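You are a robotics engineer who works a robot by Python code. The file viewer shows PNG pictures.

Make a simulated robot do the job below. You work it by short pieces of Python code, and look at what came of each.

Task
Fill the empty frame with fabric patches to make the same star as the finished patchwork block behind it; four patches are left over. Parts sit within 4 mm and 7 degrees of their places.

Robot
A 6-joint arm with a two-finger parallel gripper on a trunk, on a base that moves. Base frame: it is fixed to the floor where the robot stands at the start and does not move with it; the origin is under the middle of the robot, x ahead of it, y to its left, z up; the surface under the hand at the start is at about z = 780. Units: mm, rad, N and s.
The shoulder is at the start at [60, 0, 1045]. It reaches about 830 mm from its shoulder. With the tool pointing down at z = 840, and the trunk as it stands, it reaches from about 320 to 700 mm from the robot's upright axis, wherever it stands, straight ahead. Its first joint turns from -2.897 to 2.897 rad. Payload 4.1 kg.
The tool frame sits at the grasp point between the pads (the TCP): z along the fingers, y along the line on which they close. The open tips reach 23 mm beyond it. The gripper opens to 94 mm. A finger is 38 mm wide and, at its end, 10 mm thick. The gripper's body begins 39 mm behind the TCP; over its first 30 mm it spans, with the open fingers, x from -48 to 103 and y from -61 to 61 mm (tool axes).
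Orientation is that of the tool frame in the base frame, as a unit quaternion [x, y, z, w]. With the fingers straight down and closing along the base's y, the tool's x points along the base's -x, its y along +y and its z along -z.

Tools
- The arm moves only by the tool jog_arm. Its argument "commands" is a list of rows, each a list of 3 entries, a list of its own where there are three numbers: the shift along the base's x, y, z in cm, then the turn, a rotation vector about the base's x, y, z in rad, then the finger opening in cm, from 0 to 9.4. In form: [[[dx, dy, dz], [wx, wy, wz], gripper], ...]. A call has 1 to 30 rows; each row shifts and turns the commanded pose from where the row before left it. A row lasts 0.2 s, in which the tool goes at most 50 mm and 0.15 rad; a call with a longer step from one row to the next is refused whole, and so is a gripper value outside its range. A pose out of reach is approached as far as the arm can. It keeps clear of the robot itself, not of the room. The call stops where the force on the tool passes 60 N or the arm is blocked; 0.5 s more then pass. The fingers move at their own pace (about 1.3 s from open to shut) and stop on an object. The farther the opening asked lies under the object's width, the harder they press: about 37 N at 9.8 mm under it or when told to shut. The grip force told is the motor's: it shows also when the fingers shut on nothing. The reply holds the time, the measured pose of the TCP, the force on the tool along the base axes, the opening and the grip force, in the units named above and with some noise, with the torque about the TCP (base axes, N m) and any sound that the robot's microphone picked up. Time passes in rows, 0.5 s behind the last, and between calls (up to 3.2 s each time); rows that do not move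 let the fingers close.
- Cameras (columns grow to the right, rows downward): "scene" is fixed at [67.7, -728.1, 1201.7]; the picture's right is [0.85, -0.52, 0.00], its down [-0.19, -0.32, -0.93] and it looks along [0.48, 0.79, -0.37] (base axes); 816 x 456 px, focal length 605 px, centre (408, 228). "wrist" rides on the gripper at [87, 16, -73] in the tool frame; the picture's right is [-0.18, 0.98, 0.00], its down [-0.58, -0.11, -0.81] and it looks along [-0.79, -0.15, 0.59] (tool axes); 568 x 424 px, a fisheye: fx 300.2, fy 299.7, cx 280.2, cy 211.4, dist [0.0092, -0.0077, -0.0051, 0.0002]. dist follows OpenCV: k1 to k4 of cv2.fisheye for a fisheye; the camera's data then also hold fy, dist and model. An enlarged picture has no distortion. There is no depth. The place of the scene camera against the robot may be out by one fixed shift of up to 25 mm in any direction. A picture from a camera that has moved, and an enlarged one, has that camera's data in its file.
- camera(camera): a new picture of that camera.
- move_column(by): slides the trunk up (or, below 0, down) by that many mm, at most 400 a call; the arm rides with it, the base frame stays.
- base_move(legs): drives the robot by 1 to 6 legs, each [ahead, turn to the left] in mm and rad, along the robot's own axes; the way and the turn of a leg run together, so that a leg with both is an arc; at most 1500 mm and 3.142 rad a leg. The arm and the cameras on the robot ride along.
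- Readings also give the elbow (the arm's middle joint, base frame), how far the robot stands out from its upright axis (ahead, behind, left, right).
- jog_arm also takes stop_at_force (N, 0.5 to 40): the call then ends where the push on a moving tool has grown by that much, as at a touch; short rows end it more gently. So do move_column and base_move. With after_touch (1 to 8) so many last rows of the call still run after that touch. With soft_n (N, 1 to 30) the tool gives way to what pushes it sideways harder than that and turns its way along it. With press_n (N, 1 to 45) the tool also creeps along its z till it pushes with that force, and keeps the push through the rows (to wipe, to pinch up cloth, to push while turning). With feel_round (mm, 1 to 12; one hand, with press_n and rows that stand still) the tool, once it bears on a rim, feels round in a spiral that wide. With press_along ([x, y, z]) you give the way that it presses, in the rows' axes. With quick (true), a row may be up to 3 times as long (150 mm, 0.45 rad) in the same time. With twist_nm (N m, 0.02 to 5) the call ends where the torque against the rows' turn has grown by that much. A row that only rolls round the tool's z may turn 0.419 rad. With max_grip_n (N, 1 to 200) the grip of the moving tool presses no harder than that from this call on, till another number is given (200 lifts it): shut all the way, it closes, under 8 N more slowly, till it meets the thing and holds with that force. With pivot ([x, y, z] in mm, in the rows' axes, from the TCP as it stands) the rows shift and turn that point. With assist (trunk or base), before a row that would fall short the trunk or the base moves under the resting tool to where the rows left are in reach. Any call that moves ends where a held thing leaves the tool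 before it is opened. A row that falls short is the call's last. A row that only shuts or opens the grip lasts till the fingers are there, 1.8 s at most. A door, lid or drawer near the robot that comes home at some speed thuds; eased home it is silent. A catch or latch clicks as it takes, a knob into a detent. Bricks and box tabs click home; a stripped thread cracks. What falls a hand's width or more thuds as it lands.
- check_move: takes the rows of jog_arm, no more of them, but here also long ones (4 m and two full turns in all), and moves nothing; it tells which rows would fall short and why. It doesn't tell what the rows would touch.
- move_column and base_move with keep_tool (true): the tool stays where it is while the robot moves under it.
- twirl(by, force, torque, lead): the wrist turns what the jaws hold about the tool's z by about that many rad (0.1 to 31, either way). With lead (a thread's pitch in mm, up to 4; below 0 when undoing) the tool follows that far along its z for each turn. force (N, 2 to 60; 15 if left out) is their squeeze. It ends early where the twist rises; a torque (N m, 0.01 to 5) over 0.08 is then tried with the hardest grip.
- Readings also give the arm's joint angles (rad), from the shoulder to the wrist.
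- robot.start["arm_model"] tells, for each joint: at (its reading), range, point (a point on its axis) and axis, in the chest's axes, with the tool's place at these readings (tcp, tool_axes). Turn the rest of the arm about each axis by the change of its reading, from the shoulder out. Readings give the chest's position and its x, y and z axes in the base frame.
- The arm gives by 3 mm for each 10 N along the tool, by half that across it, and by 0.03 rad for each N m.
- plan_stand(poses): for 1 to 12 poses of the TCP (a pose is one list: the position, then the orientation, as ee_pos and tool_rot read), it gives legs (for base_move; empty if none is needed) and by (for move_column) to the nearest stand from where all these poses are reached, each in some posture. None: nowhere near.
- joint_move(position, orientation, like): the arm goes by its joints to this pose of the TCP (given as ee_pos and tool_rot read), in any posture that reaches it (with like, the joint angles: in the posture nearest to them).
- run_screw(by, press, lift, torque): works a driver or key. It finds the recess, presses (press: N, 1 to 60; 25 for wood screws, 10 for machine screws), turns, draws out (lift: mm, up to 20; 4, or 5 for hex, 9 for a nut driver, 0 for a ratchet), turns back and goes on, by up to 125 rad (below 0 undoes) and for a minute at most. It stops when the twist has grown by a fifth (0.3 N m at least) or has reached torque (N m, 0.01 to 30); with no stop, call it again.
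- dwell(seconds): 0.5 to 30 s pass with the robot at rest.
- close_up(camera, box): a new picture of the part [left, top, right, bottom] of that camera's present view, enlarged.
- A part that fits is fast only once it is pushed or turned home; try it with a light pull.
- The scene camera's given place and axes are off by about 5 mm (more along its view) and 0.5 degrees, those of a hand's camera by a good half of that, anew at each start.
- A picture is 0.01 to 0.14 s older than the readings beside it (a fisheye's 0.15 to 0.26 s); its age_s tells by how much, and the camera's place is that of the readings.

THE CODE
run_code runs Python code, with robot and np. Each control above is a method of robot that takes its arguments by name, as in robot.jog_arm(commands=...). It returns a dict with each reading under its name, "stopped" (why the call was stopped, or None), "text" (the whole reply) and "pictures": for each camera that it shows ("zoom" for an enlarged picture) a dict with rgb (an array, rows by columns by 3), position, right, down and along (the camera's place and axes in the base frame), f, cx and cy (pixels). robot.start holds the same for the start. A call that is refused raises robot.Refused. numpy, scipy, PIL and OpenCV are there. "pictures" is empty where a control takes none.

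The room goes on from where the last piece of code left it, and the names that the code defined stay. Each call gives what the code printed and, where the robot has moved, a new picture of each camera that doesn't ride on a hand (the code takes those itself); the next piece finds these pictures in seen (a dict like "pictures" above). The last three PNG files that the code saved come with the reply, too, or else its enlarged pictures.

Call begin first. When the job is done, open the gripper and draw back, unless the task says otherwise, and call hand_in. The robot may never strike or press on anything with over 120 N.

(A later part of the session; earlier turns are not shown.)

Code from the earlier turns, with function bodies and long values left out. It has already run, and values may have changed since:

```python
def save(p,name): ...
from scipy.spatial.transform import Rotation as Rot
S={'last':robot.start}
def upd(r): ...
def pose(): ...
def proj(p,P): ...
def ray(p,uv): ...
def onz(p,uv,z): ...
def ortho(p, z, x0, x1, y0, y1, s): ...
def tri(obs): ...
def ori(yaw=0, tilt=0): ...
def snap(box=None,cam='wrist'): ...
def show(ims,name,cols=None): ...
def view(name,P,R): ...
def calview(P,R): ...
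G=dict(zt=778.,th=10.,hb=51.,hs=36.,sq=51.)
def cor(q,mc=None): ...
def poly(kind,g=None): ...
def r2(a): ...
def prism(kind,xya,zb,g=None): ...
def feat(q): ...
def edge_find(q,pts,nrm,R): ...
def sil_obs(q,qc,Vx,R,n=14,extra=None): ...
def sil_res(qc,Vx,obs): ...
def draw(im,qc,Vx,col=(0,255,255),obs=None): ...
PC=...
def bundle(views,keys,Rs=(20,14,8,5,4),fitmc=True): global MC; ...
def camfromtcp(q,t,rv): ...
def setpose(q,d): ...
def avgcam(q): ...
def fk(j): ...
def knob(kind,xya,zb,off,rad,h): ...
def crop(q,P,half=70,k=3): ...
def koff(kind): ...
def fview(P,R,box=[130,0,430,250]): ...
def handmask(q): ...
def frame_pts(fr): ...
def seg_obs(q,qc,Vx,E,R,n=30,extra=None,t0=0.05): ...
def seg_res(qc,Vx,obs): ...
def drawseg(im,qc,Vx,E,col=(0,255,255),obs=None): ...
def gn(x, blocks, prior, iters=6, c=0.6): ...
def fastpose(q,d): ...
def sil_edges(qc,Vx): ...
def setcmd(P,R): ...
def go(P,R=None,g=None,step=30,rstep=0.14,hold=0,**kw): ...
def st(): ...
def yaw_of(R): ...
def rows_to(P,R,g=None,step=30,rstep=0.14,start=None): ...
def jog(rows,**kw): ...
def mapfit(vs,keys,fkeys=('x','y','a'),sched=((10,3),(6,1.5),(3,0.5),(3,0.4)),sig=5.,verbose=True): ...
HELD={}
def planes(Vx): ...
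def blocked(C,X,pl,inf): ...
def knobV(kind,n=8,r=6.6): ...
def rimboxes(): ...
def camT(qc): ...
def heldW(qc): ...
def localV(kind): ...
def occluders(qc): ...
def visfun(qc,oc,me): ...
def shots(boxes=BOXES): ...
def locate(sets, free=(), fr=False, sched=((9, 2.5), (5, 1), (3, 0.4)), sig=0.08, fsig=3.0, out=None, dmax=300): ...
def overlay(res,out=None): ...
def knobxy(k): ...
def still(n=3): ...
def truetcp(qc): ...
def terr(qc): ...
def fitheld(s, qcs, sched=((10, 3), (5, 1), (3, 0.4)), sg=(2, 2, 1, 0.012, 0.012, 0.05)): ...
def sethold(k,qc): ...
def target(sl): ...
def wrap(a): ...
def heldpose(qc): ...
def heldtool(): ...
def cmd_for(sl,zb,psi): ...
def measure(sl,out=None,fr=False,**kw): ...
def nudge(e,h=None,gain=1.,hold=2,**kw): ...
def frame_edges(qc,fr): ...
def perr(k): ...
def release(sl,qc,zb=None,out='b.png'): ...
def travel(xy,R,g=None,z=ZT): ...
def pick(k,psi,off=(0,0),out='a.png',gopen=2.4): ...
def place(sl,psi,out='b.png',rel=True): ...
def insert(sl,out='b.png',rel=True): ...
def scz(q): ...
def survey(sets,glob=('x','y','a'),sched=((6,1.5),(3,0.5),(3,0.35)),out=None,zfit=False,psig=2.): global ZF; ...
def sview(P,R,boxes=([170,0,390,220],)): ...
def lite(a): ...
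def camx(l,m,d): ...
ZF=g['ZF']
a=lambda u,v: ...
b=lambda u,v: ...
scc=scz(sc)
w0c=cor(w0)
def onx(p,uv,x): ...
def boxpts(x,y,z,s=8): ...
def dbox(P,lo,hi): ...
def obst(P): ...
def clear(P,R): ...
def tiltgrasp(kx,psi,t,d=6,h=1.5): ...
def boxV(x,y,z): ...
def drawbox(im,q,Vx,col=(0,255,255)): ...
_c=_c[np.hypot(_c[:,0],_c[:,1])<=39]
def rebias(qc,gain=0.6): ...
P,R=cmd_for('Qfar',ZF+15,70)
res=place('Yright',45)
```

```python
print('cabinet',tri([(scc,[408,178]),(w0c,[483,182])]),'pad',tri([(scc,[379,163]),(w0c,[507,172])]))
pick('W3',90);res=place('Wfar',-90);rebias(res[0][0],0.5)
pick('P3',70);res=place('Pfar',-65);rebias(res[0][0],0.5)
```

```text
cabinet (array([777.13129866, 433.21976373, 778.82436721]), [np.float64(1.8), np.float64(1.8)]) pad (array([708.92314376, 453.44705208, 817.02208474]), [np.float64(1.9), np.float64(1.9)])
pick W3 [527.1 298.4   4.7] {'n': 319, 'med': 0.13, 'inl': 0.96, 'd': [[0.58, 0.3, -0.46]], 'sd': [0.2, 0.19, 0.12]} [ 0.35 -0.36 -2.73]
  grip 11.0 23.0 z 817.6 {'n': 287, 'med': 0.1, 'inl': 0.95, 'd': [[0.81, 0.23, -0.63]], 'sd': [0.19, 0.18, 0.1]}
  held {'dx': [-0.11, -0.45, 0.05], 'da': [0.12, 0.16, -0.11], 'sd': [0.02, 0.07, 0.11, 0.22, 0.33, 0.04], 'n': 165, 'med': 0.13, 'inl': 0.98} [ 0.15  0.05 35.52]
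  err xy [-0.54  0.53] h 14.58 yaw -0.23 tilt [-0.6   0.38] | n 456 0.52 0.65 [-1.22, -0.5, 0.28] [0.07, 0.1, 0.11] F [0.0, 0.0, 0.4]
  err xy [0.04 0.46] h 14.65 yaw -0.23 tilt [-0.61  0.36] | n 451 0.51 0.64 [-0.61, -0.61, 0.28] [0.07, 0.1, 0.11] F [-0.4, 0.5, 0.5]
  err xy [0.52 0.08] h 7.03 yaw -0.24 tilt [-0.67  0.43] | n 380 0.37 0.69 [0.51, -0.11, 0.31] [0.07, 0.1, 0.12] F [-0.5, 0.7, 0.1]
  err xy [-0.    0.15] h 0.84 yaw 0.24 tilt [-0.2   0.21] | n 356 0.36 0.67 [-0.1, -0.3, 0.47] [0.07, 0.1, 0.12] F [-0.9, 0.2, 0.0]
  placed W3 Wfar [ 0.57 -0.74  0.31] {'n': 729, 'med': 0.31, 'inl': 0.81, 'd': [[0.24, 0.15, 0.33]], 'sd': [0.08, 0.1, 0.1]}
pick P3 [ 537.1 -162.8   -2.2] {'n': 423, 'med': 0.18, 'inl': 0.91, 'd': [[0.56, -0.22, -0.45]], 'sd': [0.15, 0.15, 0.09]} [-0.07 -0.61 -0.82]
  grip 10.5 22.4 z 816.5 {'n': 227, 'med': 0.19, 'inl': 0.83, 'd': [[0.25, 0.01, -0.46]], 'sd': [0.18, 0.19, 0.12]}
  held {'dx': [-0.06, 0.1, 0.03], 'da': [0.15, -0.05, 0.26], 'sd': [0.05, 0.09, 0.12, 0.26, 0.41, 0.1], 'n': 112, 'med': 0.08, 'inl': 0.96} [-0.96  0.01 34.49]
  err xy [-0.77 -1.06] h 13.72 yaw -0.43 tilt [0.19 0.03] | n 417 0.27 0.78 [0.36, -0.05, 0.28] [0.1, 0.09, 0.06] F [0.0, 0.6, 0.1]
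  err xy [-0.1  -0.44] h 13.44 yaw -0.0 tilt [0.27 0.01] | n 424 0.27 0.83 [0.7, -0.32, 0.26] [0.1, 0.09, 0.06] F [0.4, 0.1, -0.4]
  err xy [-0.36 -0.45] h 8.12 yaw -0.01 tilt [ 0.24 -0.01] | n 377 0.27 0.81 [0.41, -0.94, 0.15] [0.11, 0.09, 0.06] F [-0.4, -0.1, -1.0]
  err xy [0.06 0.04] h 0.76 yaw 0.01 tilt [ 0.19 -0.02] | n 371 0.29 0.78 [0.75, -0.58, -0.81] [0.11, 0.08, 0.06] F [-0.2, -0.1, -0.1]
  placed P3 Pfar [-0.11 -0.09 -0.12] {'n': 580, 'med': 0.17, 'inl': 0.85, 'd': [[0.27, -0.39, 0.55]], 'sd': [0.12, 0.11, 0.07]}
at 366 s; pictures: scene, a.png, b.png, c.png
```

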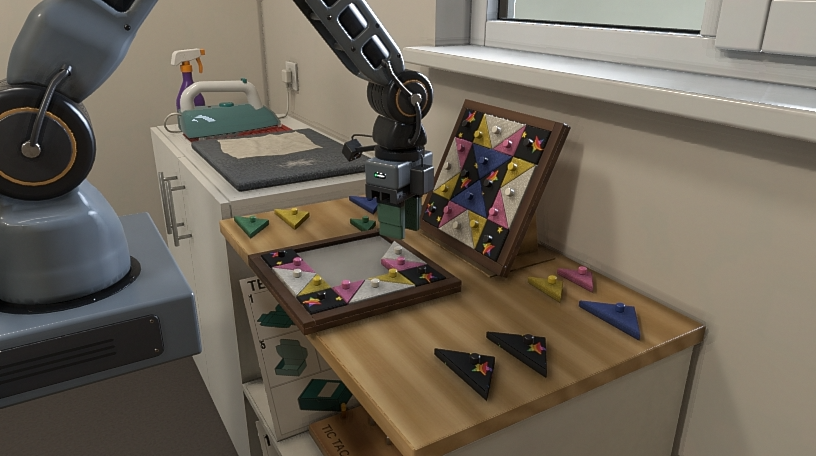

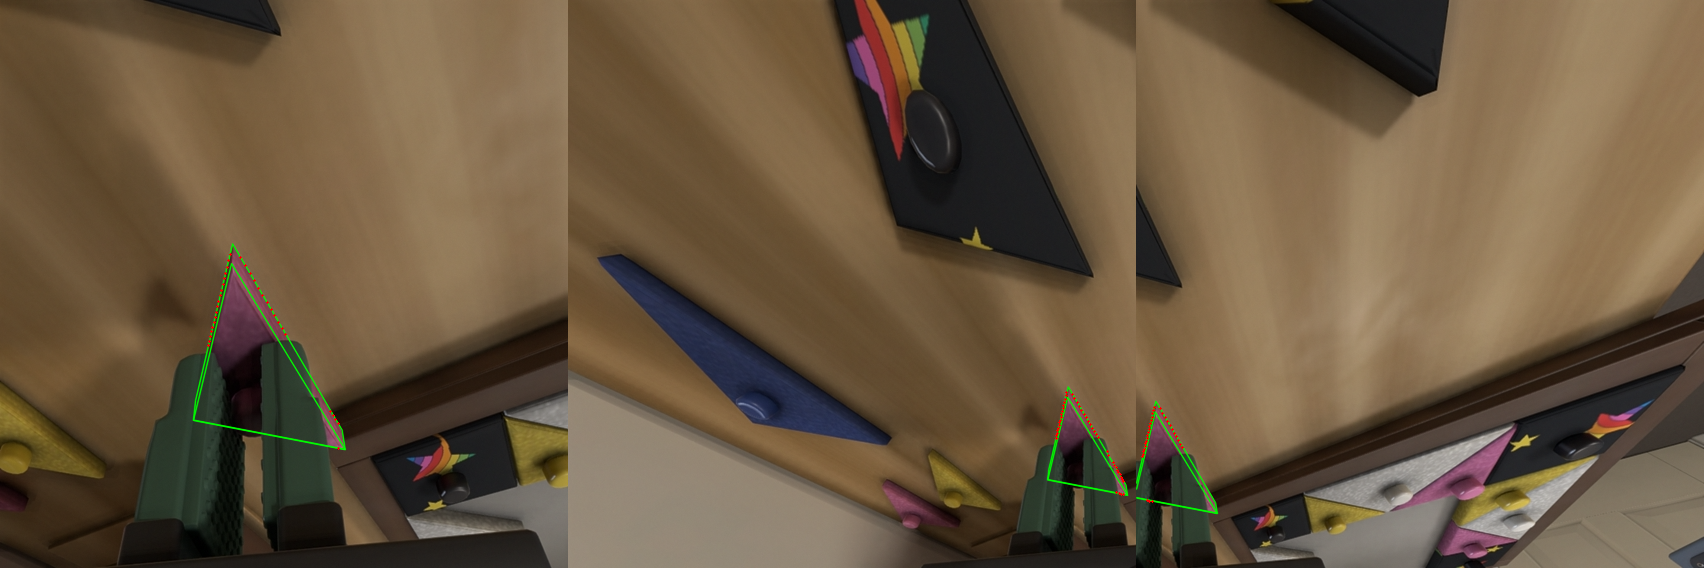

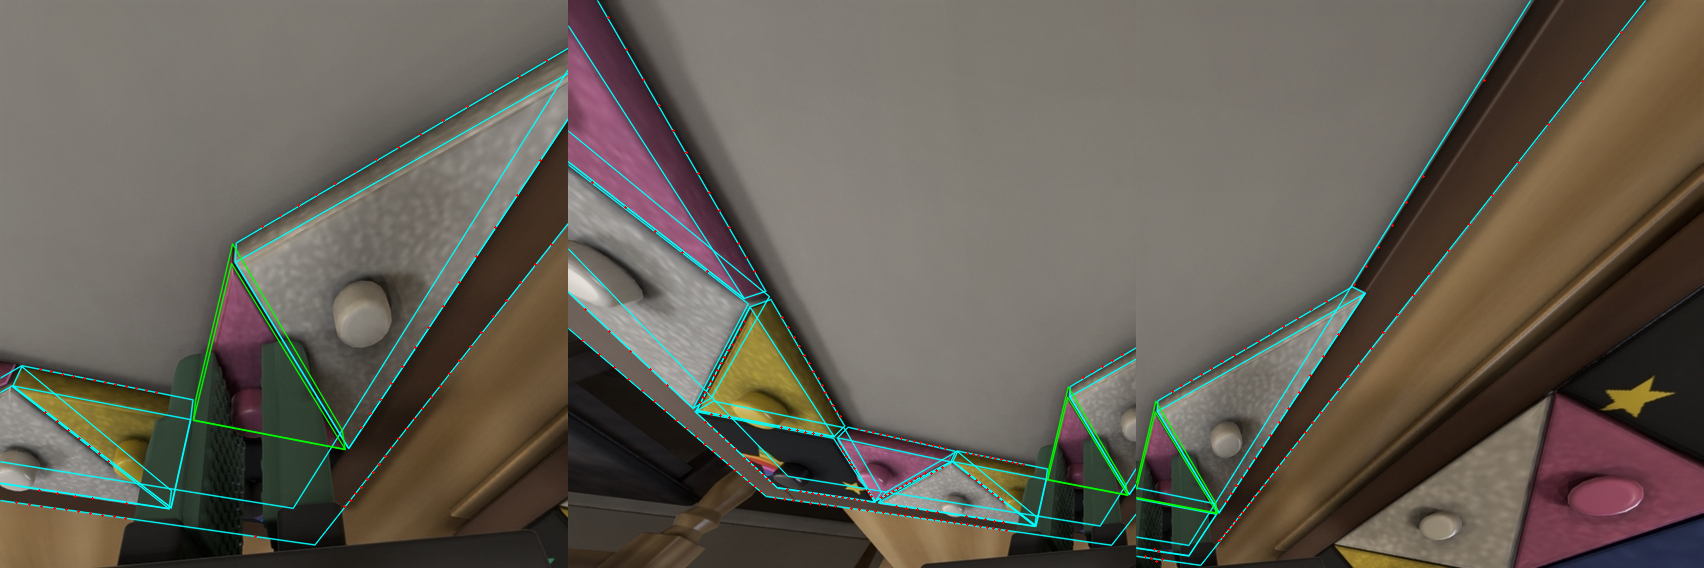

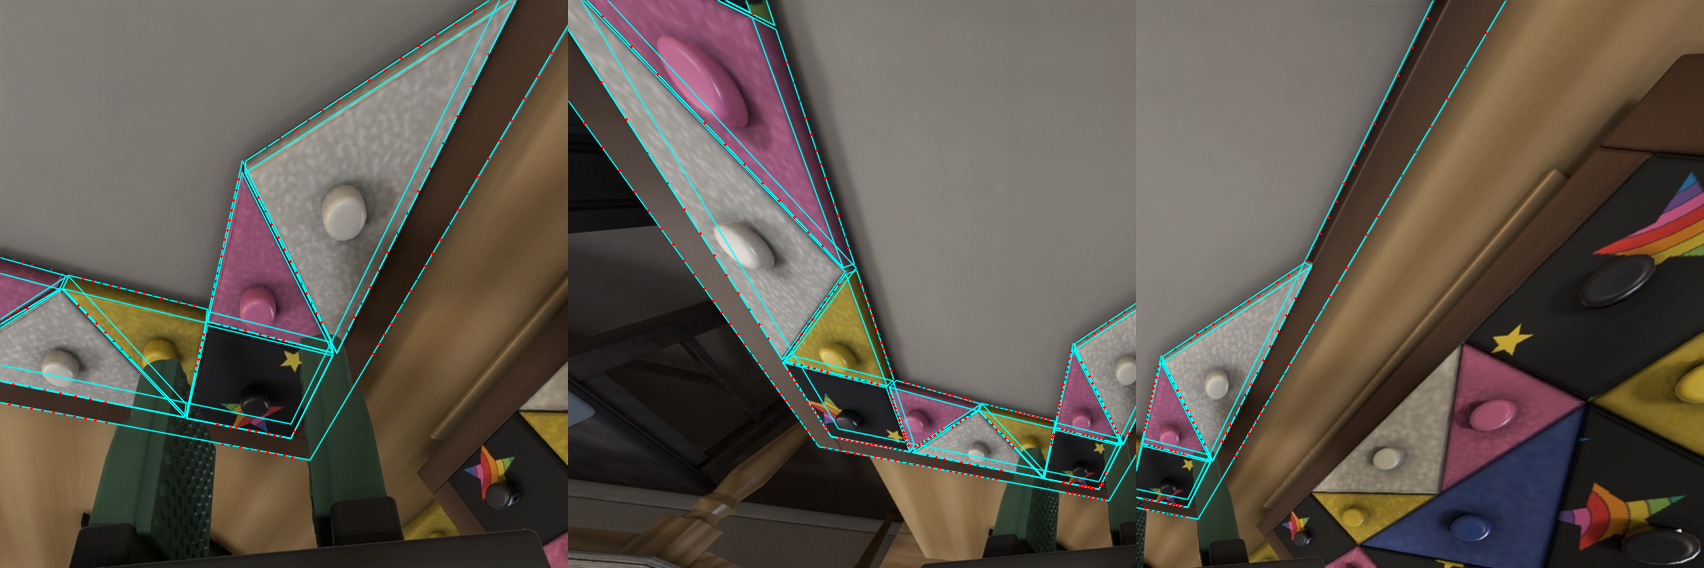

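```python
def pathclear(W):
    m=np.full(3,99.);Lm=0
    for (P0,Ra),(P1,Rb) in zip(W[:-1],W[1:]):
        for s in np.linspace(0,1,8):
            c,L=clear(P0+s*(P1-P0),Rot.from_rotvec(s*(Rb*Ra.inv()).as_rotvec())*Ra);m=np.minimum(m,c);Lm=max(Lm,L)
    return m,Lm
def lowcorner(qc):
    P,R=truetcp(qc);return P+R.apply([19,0,22.7])
def tiltpick(k,psi,t,d=5.5,up=18,gopen=2.4):
    P,R=tiltgrasp(knobxy(k),psi,t,d);f=np.r_[r2(psi)@[1,0],0]
    W=[(np.array([500,P[1]-f[1]*70,885.]),R),(P-70*f+[0,0,45],R),(P-15*f+[0,0,up+4],R),(P+[0,0,up-4],R),(P,R)]
    c=pathclear(W);print('path clear',c);assert c[0].min()>=3 and c[1]<648
    Pn=S['cmd'][0];go([Pn[0],Pn[1],max(Pn[2],885)]);
    if Pn[0]>540:go([520,Pn[1],885])
    go(*W[0],g=3.0);go(*W[1],step=20,hold=2)
    s=shots();res,info=locate([s],free=[k]);rebias(res[0][0],0.7);print(' ',k,np.round(PC[k][1:],1),info)
    P,R=tiltgrasp(knobxy(k),psi,t,d)
    r=go(P-15*f+[0,0,up+4],R,step=8,g=gopen,stop_at_force=5);assert not r['stopped']
    r=go(P+[0,0,up-4],R,step=4,hold=2,stop_at_force=5);assert not r['stopped']
    s=shots();res,info=locate([s],free=[k],out='a.png');print(' ',terr(res[0][0]),info,np.round(PC[k][1:],1));rebias(res[0][0],0.8);st()
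    return P,R
def tiltgrip(k,psi,t,d=5.5):
    P,R=tiltgrasp(knobxy(k),psi,t,d)
    r=go(P,R,step=2.5,hold=2,stop_at_force=4)
    s=shots();res,info=locate([s],free=[k],fsig=.7);lc=lowcorner(res[0][0]);h=lc[2]-G['zt']-11;print('  corner',np.round(r2(-psi)@(lc[:2]-knobxy(k)),1),'h',round(h,1),info)
    if h>2.2 and not r['stopped']:go(S['cmd'][0]-[0,0,h-1.5],hold=2,stop_at_force=4)
    jog([[[0,0,0],[0,0,0],0.4]]);r=still(2);print('  grip',r['width'],r['grasp_force'],r['contact_force']);assert 9<r['width']<13
    s=shots();res,info=locate([s],free=[k],fsig=1.5);sethold(k,res[0][0])
    P=S['cmd'][0];go(P+[0,0,6],step=2,hold=2)
    s=shots();res,info=locate([s]);hi,ims=fitheld(s,res[0],sg=(2,2,.5,.03,.03,.05));print('  held',hi,heldpose(res[0][0]));show(ims,'b.png')
tiltpick('B1',0,24);tiltgrip('B1',0,24)
```

```text
path clear (array([99., 56., 54.]), 617)
  B1 [ 675.7 -269.1    0.1] {'n': 229, 'med': 0.1, 'inl': 0.9, 'd': [[1.56, -0.37, -0.9]], 'sd': [0.25, 0.24, 0.26]}
  (array([-0.27,  0.99, -1.44]), array([ 0.38, -0.13, -0.15])) {'n': 181, 'med': 0.1, 'inl': 0.92, 'd': [[0.39, -0.0, -1.4]], 'sd': [0.27, 0.27, 0.15]} [ 676.2 -268.6    0.2]
t 375.0 cmd [ 682.2 -268.3  834.9] err [0.4 0.2 2.1] [ 0.38 -0.13 -0.15] w 23.8 0.0 F [1.1, -0.8, 0.3] j [0.456, 1.168, 0.0, 0.923, 0.295, 0.691, -0.648] chest 1044.1
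  corner [-4.8  0.5] h 1.5 {'n': 155, 'med': 0.07, 'inl': 0.93, 'd': [[1.88, -0.1, -1.54]], 'sd': [0.26, 0.26, 0.15]}
  grip 10.1 23.5 [0.2, -0.9, 0.4]
  held {'dx': [-0.59, 0.22, 0.27], 'da': [-0.19, 0.22, -0.14], 'sd': [0.29, 0.33, 0.19, 0.88, 0.22, 1.04], 'n': 151, 'med': 0.14, 'inl': 0.98} (array([ 679.14653252, -268.62456994,  788.44081066]), np.float64(0.10932030511604213), array([0.20084052, 0.16944092]))
at 379 s; pictures: scene, a.png, b.png
```

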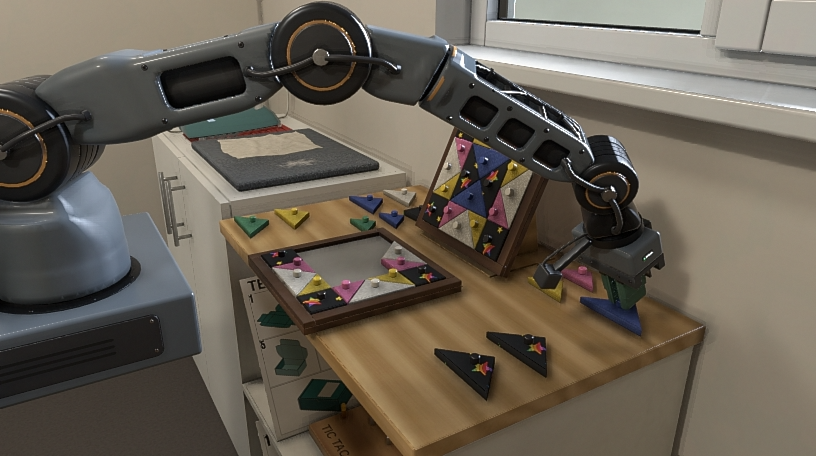

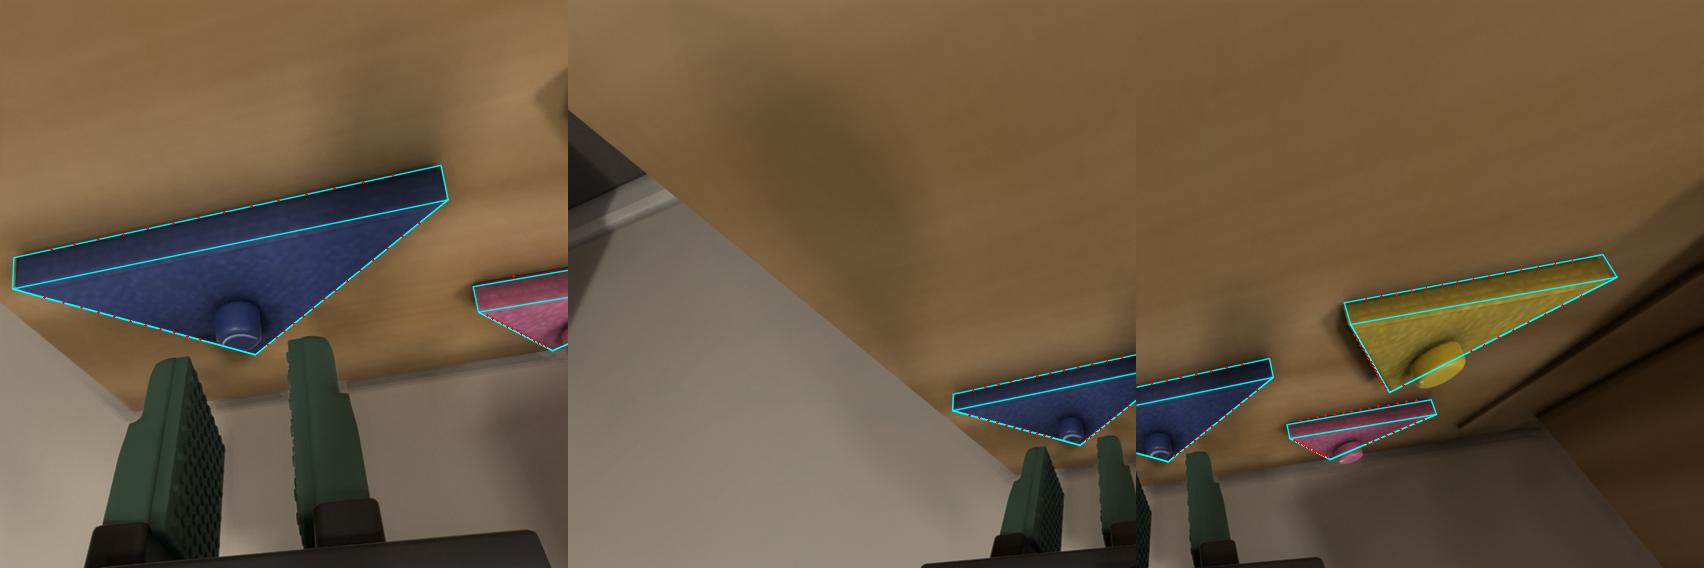

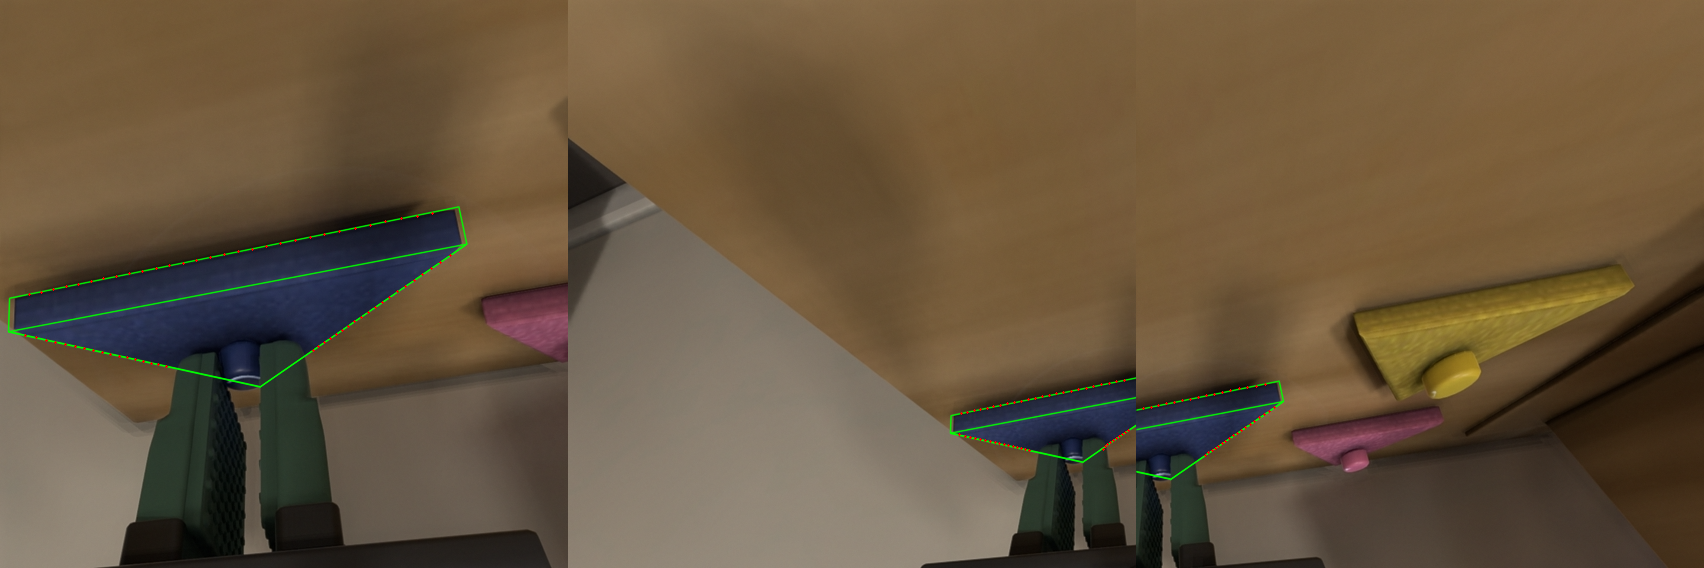

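```python
def park(xy,lift=8,dpsi=0):
    k=HELD['k'];P,R=S['cmd'];t,M=heldtool();R2=Rot.from_euler('z',dpsi,degrees=True)*R
    Pd=np.r_[xy,G['zt']]-R2.apply(t);zt=Pd[2]+lift
    P1=np.array([P[0]-min(25,P[0]-Pd[0]),P[1],zt]);P0=np.array([P[0],P[1],min(zt,Pd[2]+16)])
    if lift>16:P0=np.array([P[0]-3,P[1],Pd[2]+26]);P1[0]=P[0]-15
    P2=np.array([min(P[0],max(Pd[0],540)),P[1],zt]);W=[(P,R),(P0,R),(P1,R),(P2,R),(np.r_[Pd[:2],zt],R2)]
    print('path clear',pathclear(W))
    for w in W[1:]:
        r=go(*w,step=6,stop_at_force=6);assert not r['stopped']
    go(Pd+[0,0,4],step=6,hold=2);s=shots();res,info=locate([s]);h=heldpose(res[0][0])[0][2]-G['zt'];print('  h',h,info)
    go(S['cmd'][0]-[0,0,h],step=1.5,hold=2,stop_at_force=3);s=shots();res,info=locate([s]);print('  down',heldpose(res[0][0]))
    release(None,res[0][0],zb=G['zt'],out='c.png')
park([598,-268])
tiltpick('Y1',55,26)
```

```text
path clear (array([99., 60., 54.]), 615)
  h 4.647090817322692 {'n': 136, 'med': 0.27, 'inl': 0.67, 'd': [[0.54, 0.33, 0.61]], 'sd': [0.25, 0.24, 0.07]}
STOPPED stopped in row 5: the force on the tool changed by as much as was asked; the commanded pos
  down (array([ 597.58544409, -267.60803556,  782.55326445]), np.float64(0.21256989750052832), array([0.21096476, 0.17760086]))
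  placed B1 None ['B', 595.937218344884, -268.39472536613357, 0.2565271624352161] {'n': 257, 'med': 0.1, 'inl': 0.88, 'd': [[-0.22, 0.23, -0.74]], 'sd': [0.23, 0.25, 0.16]}
path clear (array([14., 53., 58.]), 604)
  Y1 [ 657.6 -161.6   -2.8] {'n': 350, 'med': 0.15, 'inl': 0.89, 'd': [[0.81, 0.19, -0.45]], 'sd': [0.2, 0.22, 0.1]}
  (array([-0.34,  1.23, -1.02]), array([ 0.15, -0.03,  0.08])) {'n': 212, 'med': 0.22, 'inl': 0.84, 'd': [[0.07, 0.13, -0.65]], 'sd': [0.21, 0.26, 0.15]} [ 657.7 -162.1   -2.9]
t 399.5 cmd [ 661.2 -159.4  835.5] err [0.3 1.  1.1] [0.14 0.   0.04] w 23.8 0.1 F [0.1, -0.3, -0.2] j [0.382, 1.122, 0.0, 1.023, 0.548, 0.965, -1.651] chest 1044.1
at 400 s; pictures: scene, c.png, a.png
```

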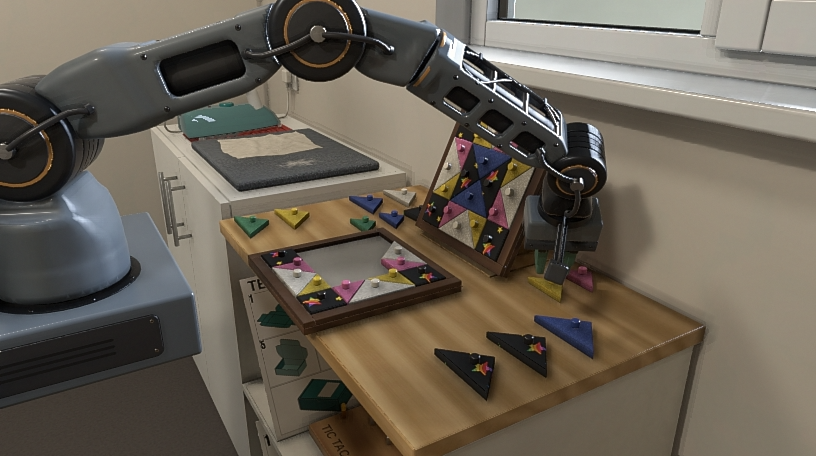

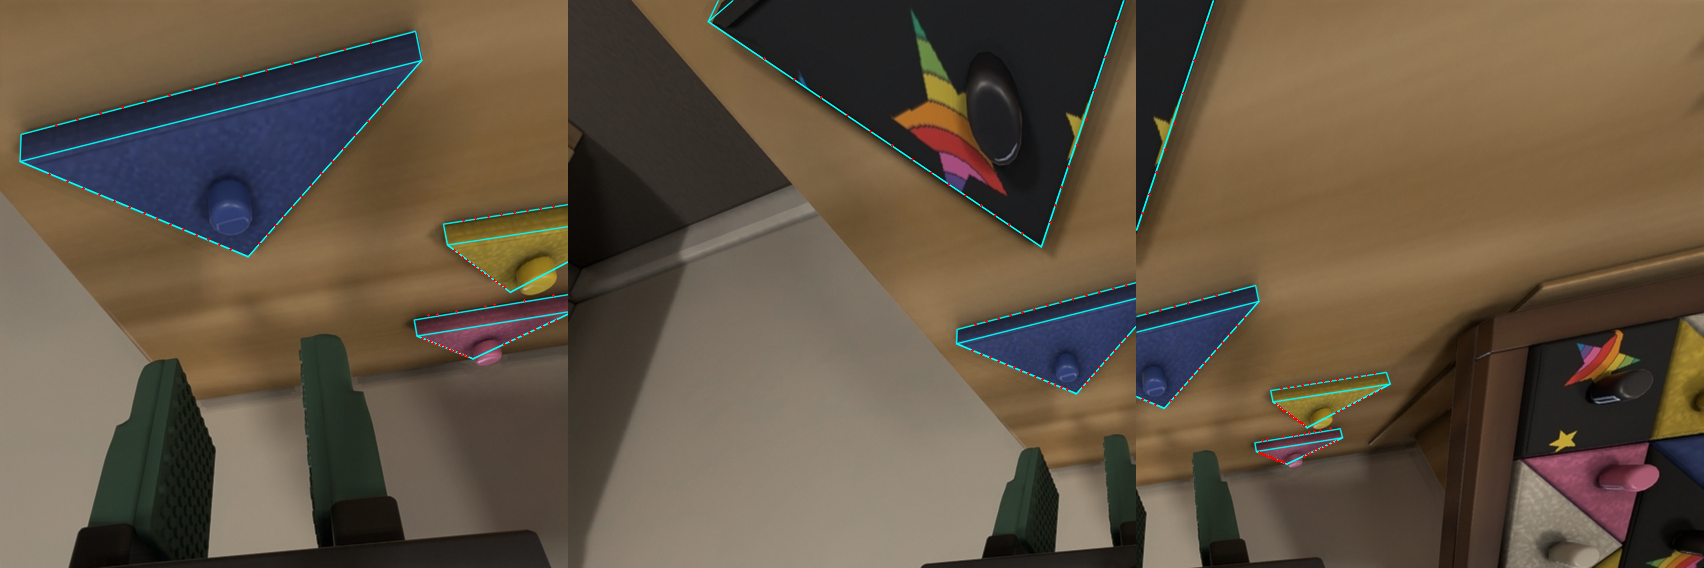

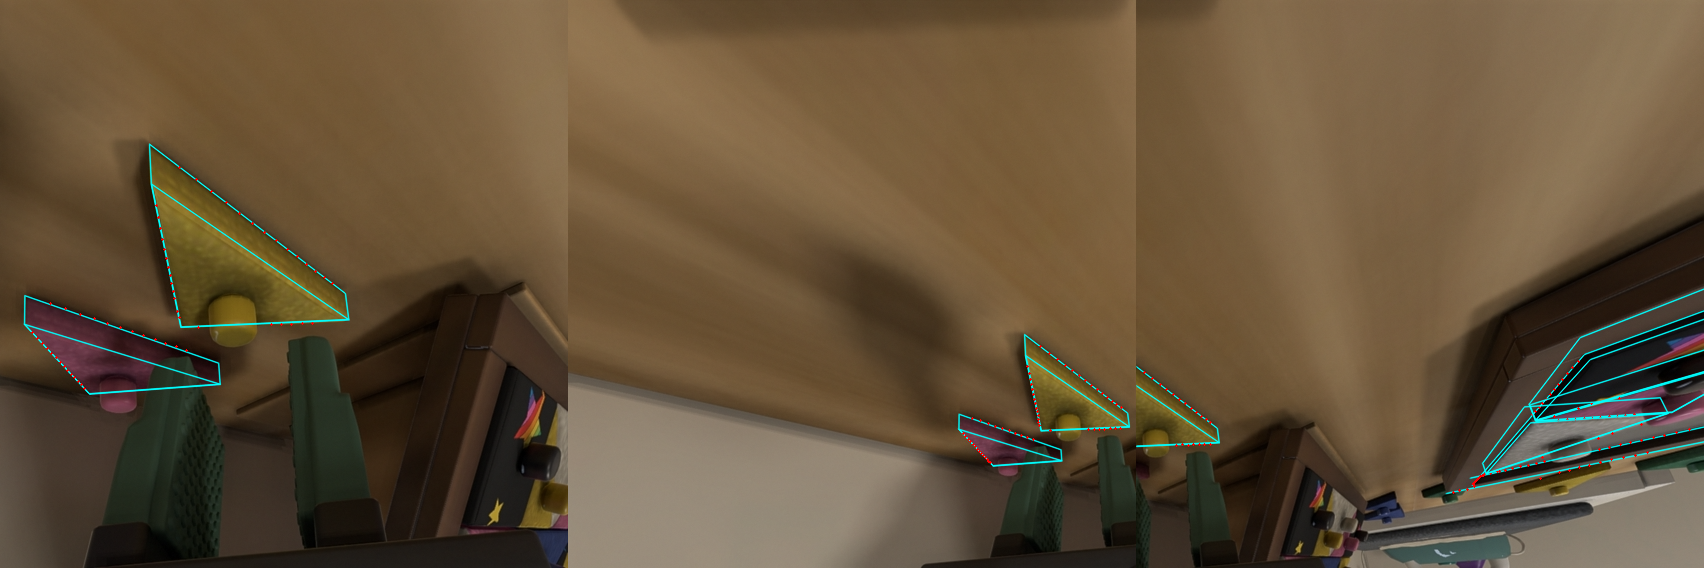

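```python
tiltgrip('Y1',55,26)
park([480,-180],dpsi=-45)
tiltpick('P4',5,28,up=16)
```

```text
corner [-5.   0.1] h 1.1 {'n': 192, 'med': 0.19, 'inl': 0.8, 'd': [[0.34, 0.41, 0.17]], 'sd': [0.21, 0.25, 0.13]}
  grip 10.9 24.4 [-0.1, 0.5, -0.6]
  held {'dx': [-1.57, -0.81, 1.59], 'da': [0.41, 1.2, 0.23], 'sd': [0.22, 0.2, 0.19, 0.2, 0.47, 0.16], 'n': 156, 'med': 0.24, 'inl': 0.98} (array([ 658.2872723 , -162.14340629,  788.43279586]), np.float64(-2.864331883669498), array([ 1.22032865, -0.42503668]))
path clear (array([14., 56., 58.]), 603)
  h 3.7719955009268915 {'n': 284, 'med': 0.32, 'inl': 0.69, 'd': [[1.51, -0.7, 0.07]], 'sd': [0.16, 0.21, 0.1]}
STOPPED stopped in row 4: the force on the tool changed by as much as was asked; the commanded pos
  down (array([ 480.0853953 , -180.06438045,  781.52089921]), np.float64(-47.682673493257546), array([ 0.48979776, -1.00338984]))
  placed Y1 None ['S', 479.2518529083013, -178.4985734225611, -47.86861921519304] {'n': 448, 'med': 0.26, 'inl': 0.91, 'd': [[0.55, -0.13, -0.34]], 'sd': [0.14, 0.17, 0.11]}
path clear (array([ 9., 36., 12.]), 607)
  P4 [ 715.5 -163.1    0.6] {'n': 137, 'med': 0.35, 'inl': 0.92, 'd': [[1.49, -0.33, -1.22]], 'sd': [0.29, 0.29, 0.22]}
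  (array([-0.07,  0.02, -0.91]), array([ 0.05,  0.24, -0.01])) {'n': 92, 'med': 0.14, 'inl': 1.0, 'd': [[0.03, -0.03, -2.3]], 'sd': [0.54, 0.54, 0.17]} [ 714.7 -162.2    0.1]
t 425.9 cmd [ 719.  -163.   833.8] err [-0.7  0.7  2.9] [ 0.05  0.21 -0.02] w 23.6 0.0 F [-0.2, -0.1, -0.6] j [0.288, 1.136, 0.0, 1.004, 0.325, 0.571, -0.611] chest 1044.1
at 426 s; pictures: scene, b.png, c.png, a.png
```

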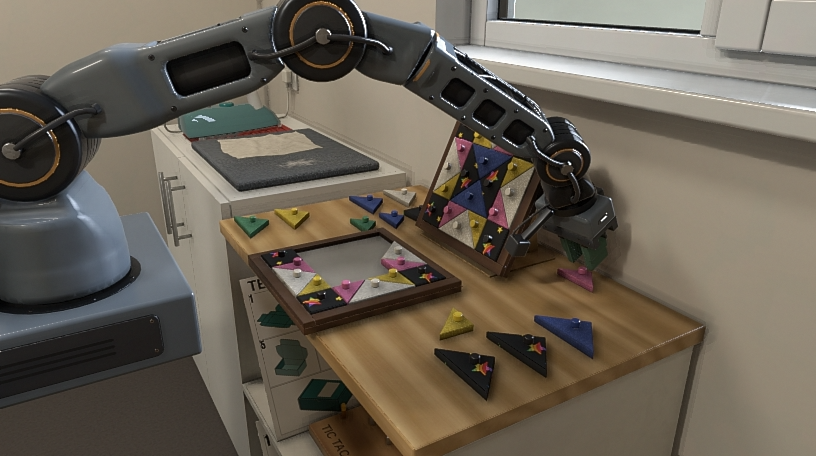

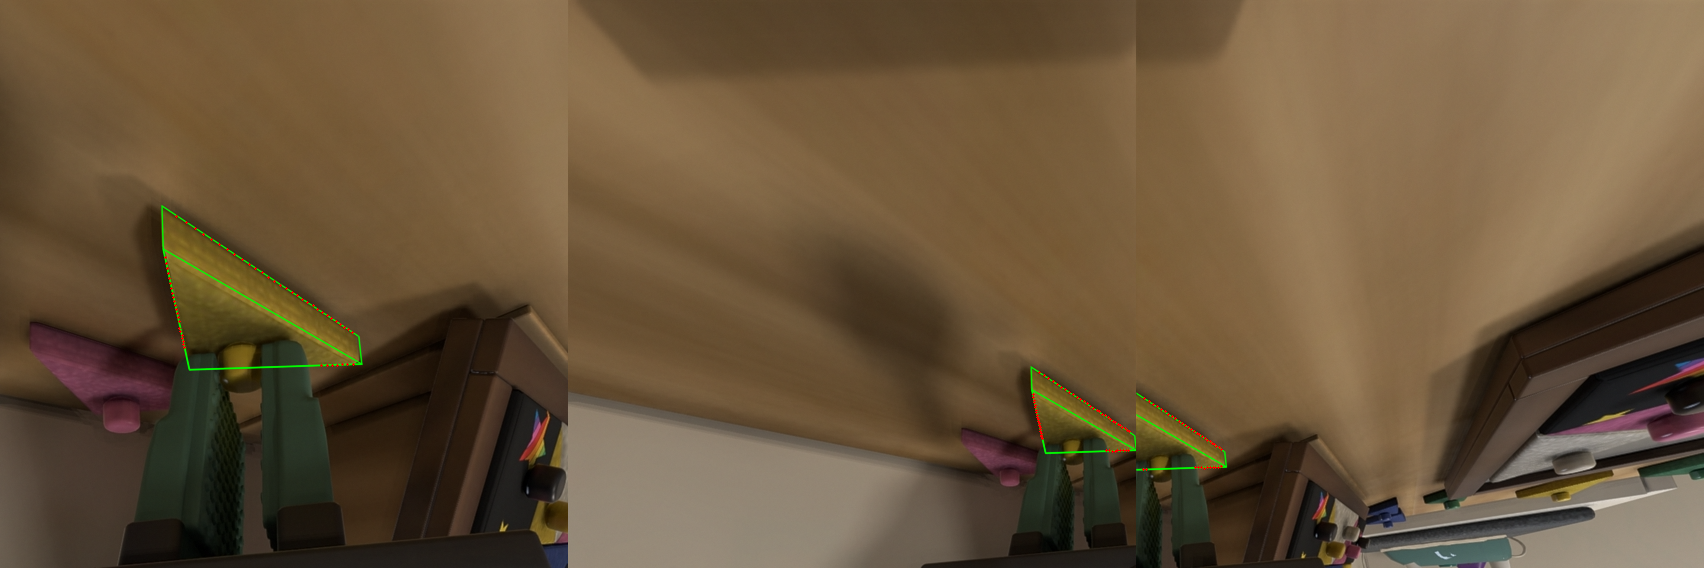

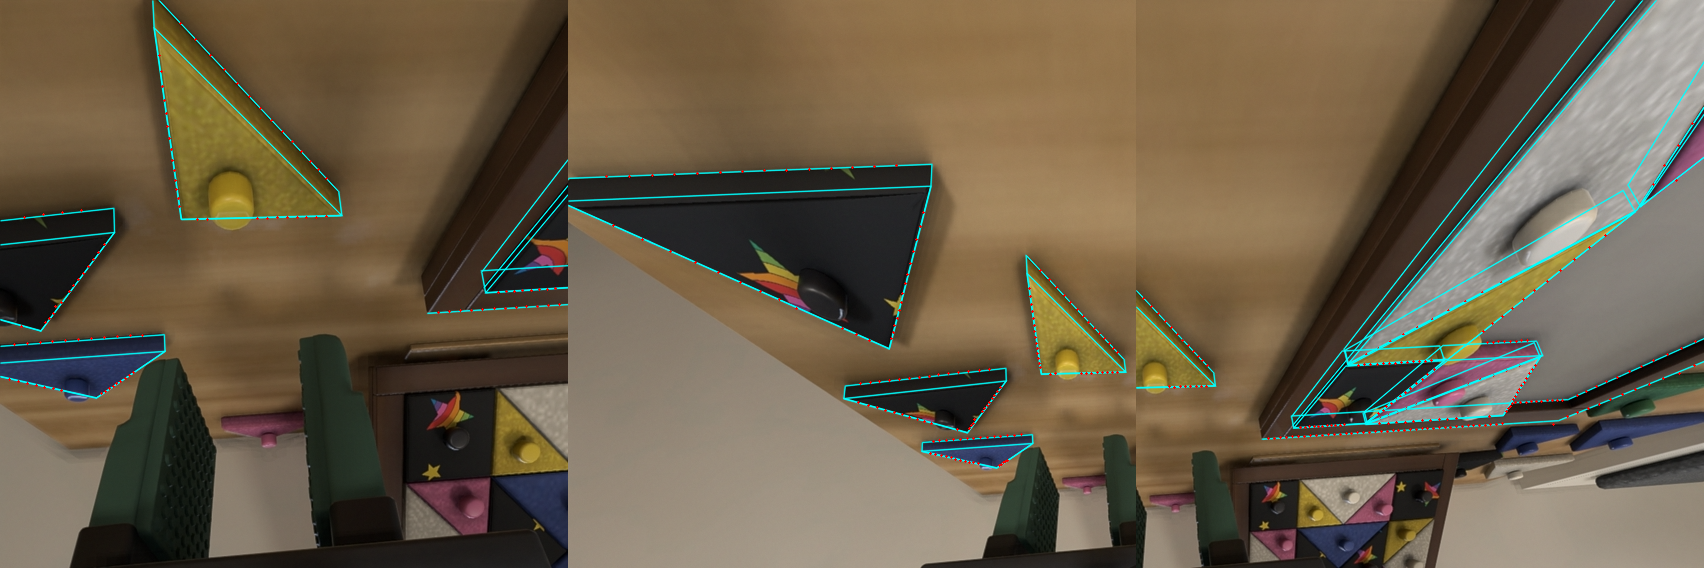

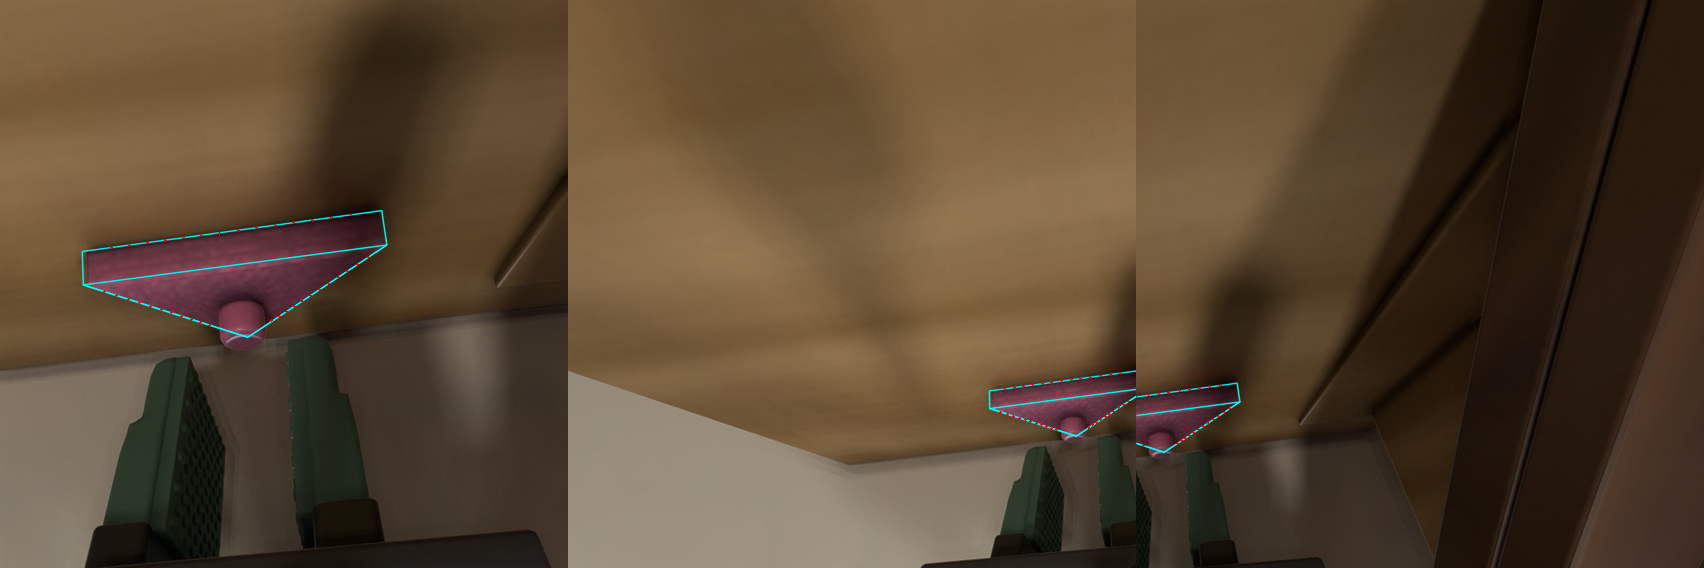

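```python
def tiltgrip(k,psi,t,d=5.5):
    P,R=tiltgrasp(knobxy(k),psi,t,d)
    r=go(P,R,step=2.5,hold=1,stop_at_force=4)
    if not r['stopped']:r=go(P-[0,0,5],R,step=0.6,stop_at_force=2.5)
    print('  touch',r['ee_pos'],'planned',np.round(P,1));assert r['stopped']
    go(S['cmd'][0]+[0,0,1.0],hold=1)
    s=shots();res,info=locate([s],free=[k],fsig=.7);lc=lowcorner(res[0][0]);h=lc[2]-G['zt']-11;print('  corner',np.round(r2(-psi)@(lc[:2]-knobxy(k)),1),'h',round(h,1),info);assert h<3
    jog([[[0,0,0],[0,0,0],0.4]]);r=still(2);print('  grip',r['width'],r['grasp_force'],r['contact_force']);assert 9<r['width']<13
    s=shots();res,info=locate([s],free=[k],fsig=1.5);sethold(k,res[0][0])
    P=S['cmd'][0];go(P+[0,0,6],step=2,hold=2)
    s=shots();res,info=locate([s]);hi,ims=fitheld(s,res[0],sg=(2,2,.3,.02,.02,.05));print('  held',hi,heldpose(res[0][0]));show(ims,'b.png');assert hi['inl']>0.7
tiltgrip('P4',5,28)
park([560,-180])
```

```text
touch [717.8, -162.0, 820.6] planned [ 718.3 -162.2  822.5]
Traceback (most recent call last):
  File "code45", line 13, in <module>
    tiltgrip('P4',5,28)
    ~~~~~~~~^^^^^^^^^^^
  File "code45", line 6, in tiltgrip
    print('  touch',r['ee_pos'],'planned',np.round(P,1));assert r['stopped']
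                                                                ~^^^^^^^^^^^
AssertionError
at 429 s; pictures: scene
```

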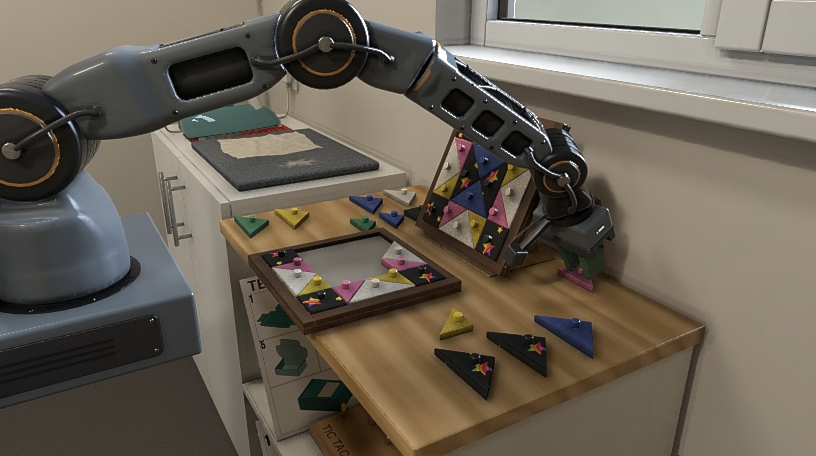

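```python
st();s=shots();res,info=locate([s],free=['P4'],fsig=1.5);lc=lowcorner(res[0][0]);print(lc,knobxy('P4'),info)
u=proj(scc,[*knobxy('P4'),800])[0];q=snap([u[0]-60,u[1]-40,u[0]+60,u[1]+35],'scene')
show([snap([215,100,315,200]),q],'a.png')
```

```text
t 429.2 cmd [ 718.3 -162.2  817.5] err [-0.5  0.2  3.1] [ 0.08  0.1  -0.14] w 23.6 0.1 F [-0.7, -0.3, 3.7] j [0.286, 1.162, 0.0, 1.0, 0.337, 0.546, -0.623] chest 1044.2
[ 711.86067805 -162.27502637  789.59951455] [ 716.53962639 -162.08773861] {'n': 73, 'med': 0.19, 'inl': 0.97, 'd': [[0.15, -0.01, -1.71]], 'sd': [0.52, 0.52, 0.18]}
at 429 s; pictures: a.png
```

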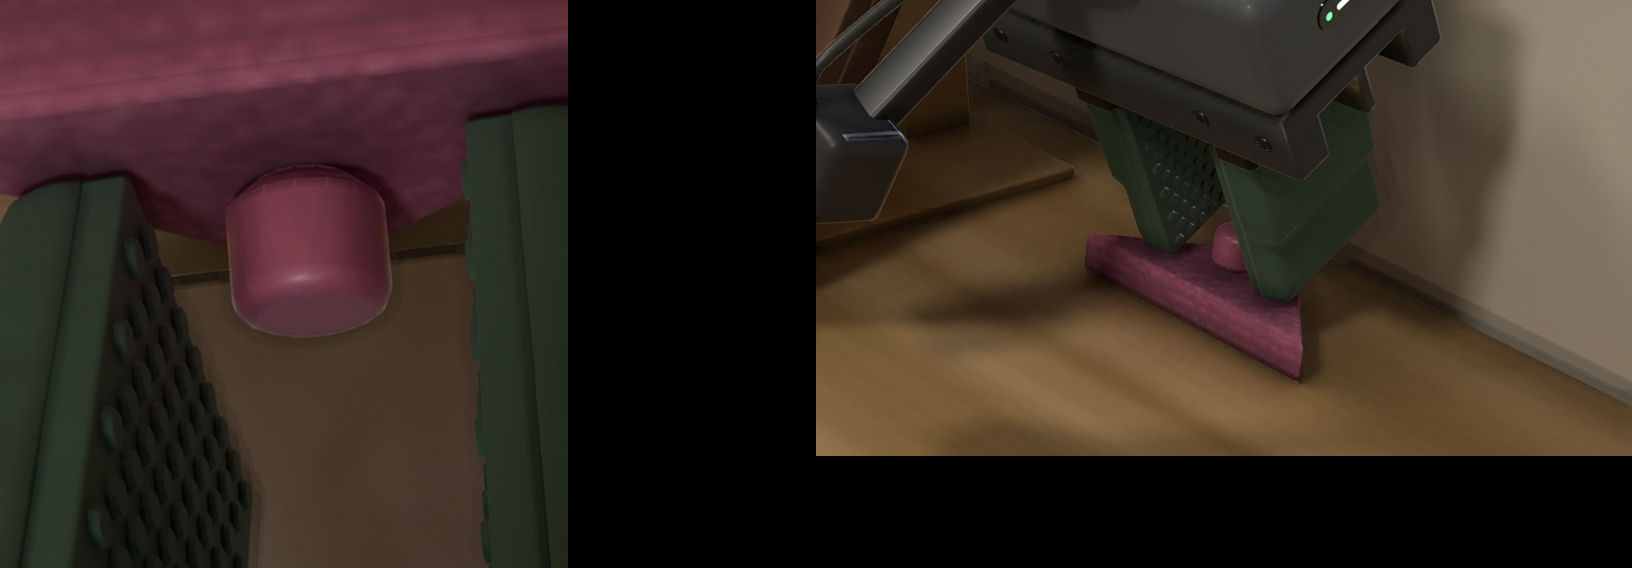

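```python
def closegrip(k):
    jog([[[0,0,0],[0,0,0],0.4]]);r=still(2);print('  grip',r['width'],r['grasp_force'],r['contact_force']);assert 9<r['width']<13
    s=shots();res,info=locate([s],free=[k],fsig=1.5);sethold(k,res[0][0])
    P=S['cmd'][0];go(P+[0,0,6],step=2,hold=2)
    s=shots();res,info=locate([s]);hi,ims=fitheld(s,res[0],sg=(2,2,.3,.02,.02,.05));print('  held',hi,heldpose(res[0][0]));show(ims,'b.png');assert hi['inl']>0.7
def tiltgrip(k,psi,t,d=5.5):
    P,R=tiltgrasp(knobxy(k),psi,t,d)
    r=go(P,R,step=2.5,hold=1,stop_at_force=4)
    if not r['stopped']:r=go(P-[0,0,7],R,step=0.6,stop_at_force=2.5)
    print('  touch',r['ee_pos'],'planned',np.round(P,1));assert r['stopped'] and r['ee_pos'][2]<P[2]+1.5
    go(S['cmd'][0]+[0,0,1.0],hold=1);closegrip(k)
go(S['cmd'][0]+[0,0,1.6],hold=2);st();closegrip('P4')
park([560,-180]);st()
```

```text
t 429.9 cmd [ 718.3 -162.2  819.1] err [-0.5  0.2  1.6] [ 0.08  0.21 -0.14] w 23.6 0.0 F [-0.5, -0.8, 0.5] j [0.286, 1.162, 0.0, 1.002, 0.335, 0.546, -0.621] chest 1044.1
  grip 10.7 22.9 [-0.4, -0.1, 1.8]
  held {'dx': [-0.35, 0.08, 0.2], 'da': [0.08, -0.29, -0.08], 'sd': [0.22, 0.17, 0.1, 0.73, 0.3, 1.13], 'n': 151, 'med': 0.09, 'inl': 0.97} (array([ 716.33033075, -161.3679952 ,  788.64024505]), np.float64(0.6029508859851286), array([-0.34466049, -0.0687196 ]))
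path clear (array([ 7., 44., 16.]), 603)
  h 5.299029970519541 {'n': 132, 'med': 0.29, 'inl': 0.79, 'd': [[1.27, -1.01, -0.18]], 'sd': [0.29, 0.27, 0.2]}
STOPPED stopped in row 5: the force on the tool changed by as much as was asked; the commanded pos
  down (array([ 560.90876241, -180.08729999,  782.71259346]), np.float64(0.6161988046347359), array([-0.36380302, -0.18881617]))
  placed P4 None ['S', 561.4772919742782, -180.81883591726458, 0.18587576403615882] {'n': 270, 'med': 0.13, 'inl': 0.98, 'd': [[0.46, -0.11, -1.37]], 'sd': [0.14, 0.21, 0.12]}
t 446.6 cmd [ 562.  -179.9  871.3] err [ 0.9 -1.6  2. ] [0. 0. 0.] w 29.9 0.0 F [0.4, -0.4, -0.3] j [0.421, 0.667, 0.0, 1.798, 0.768, 0.335, -1.196] chest 1044.1
at 447 s; pictures: scene, b.png, c.png
```

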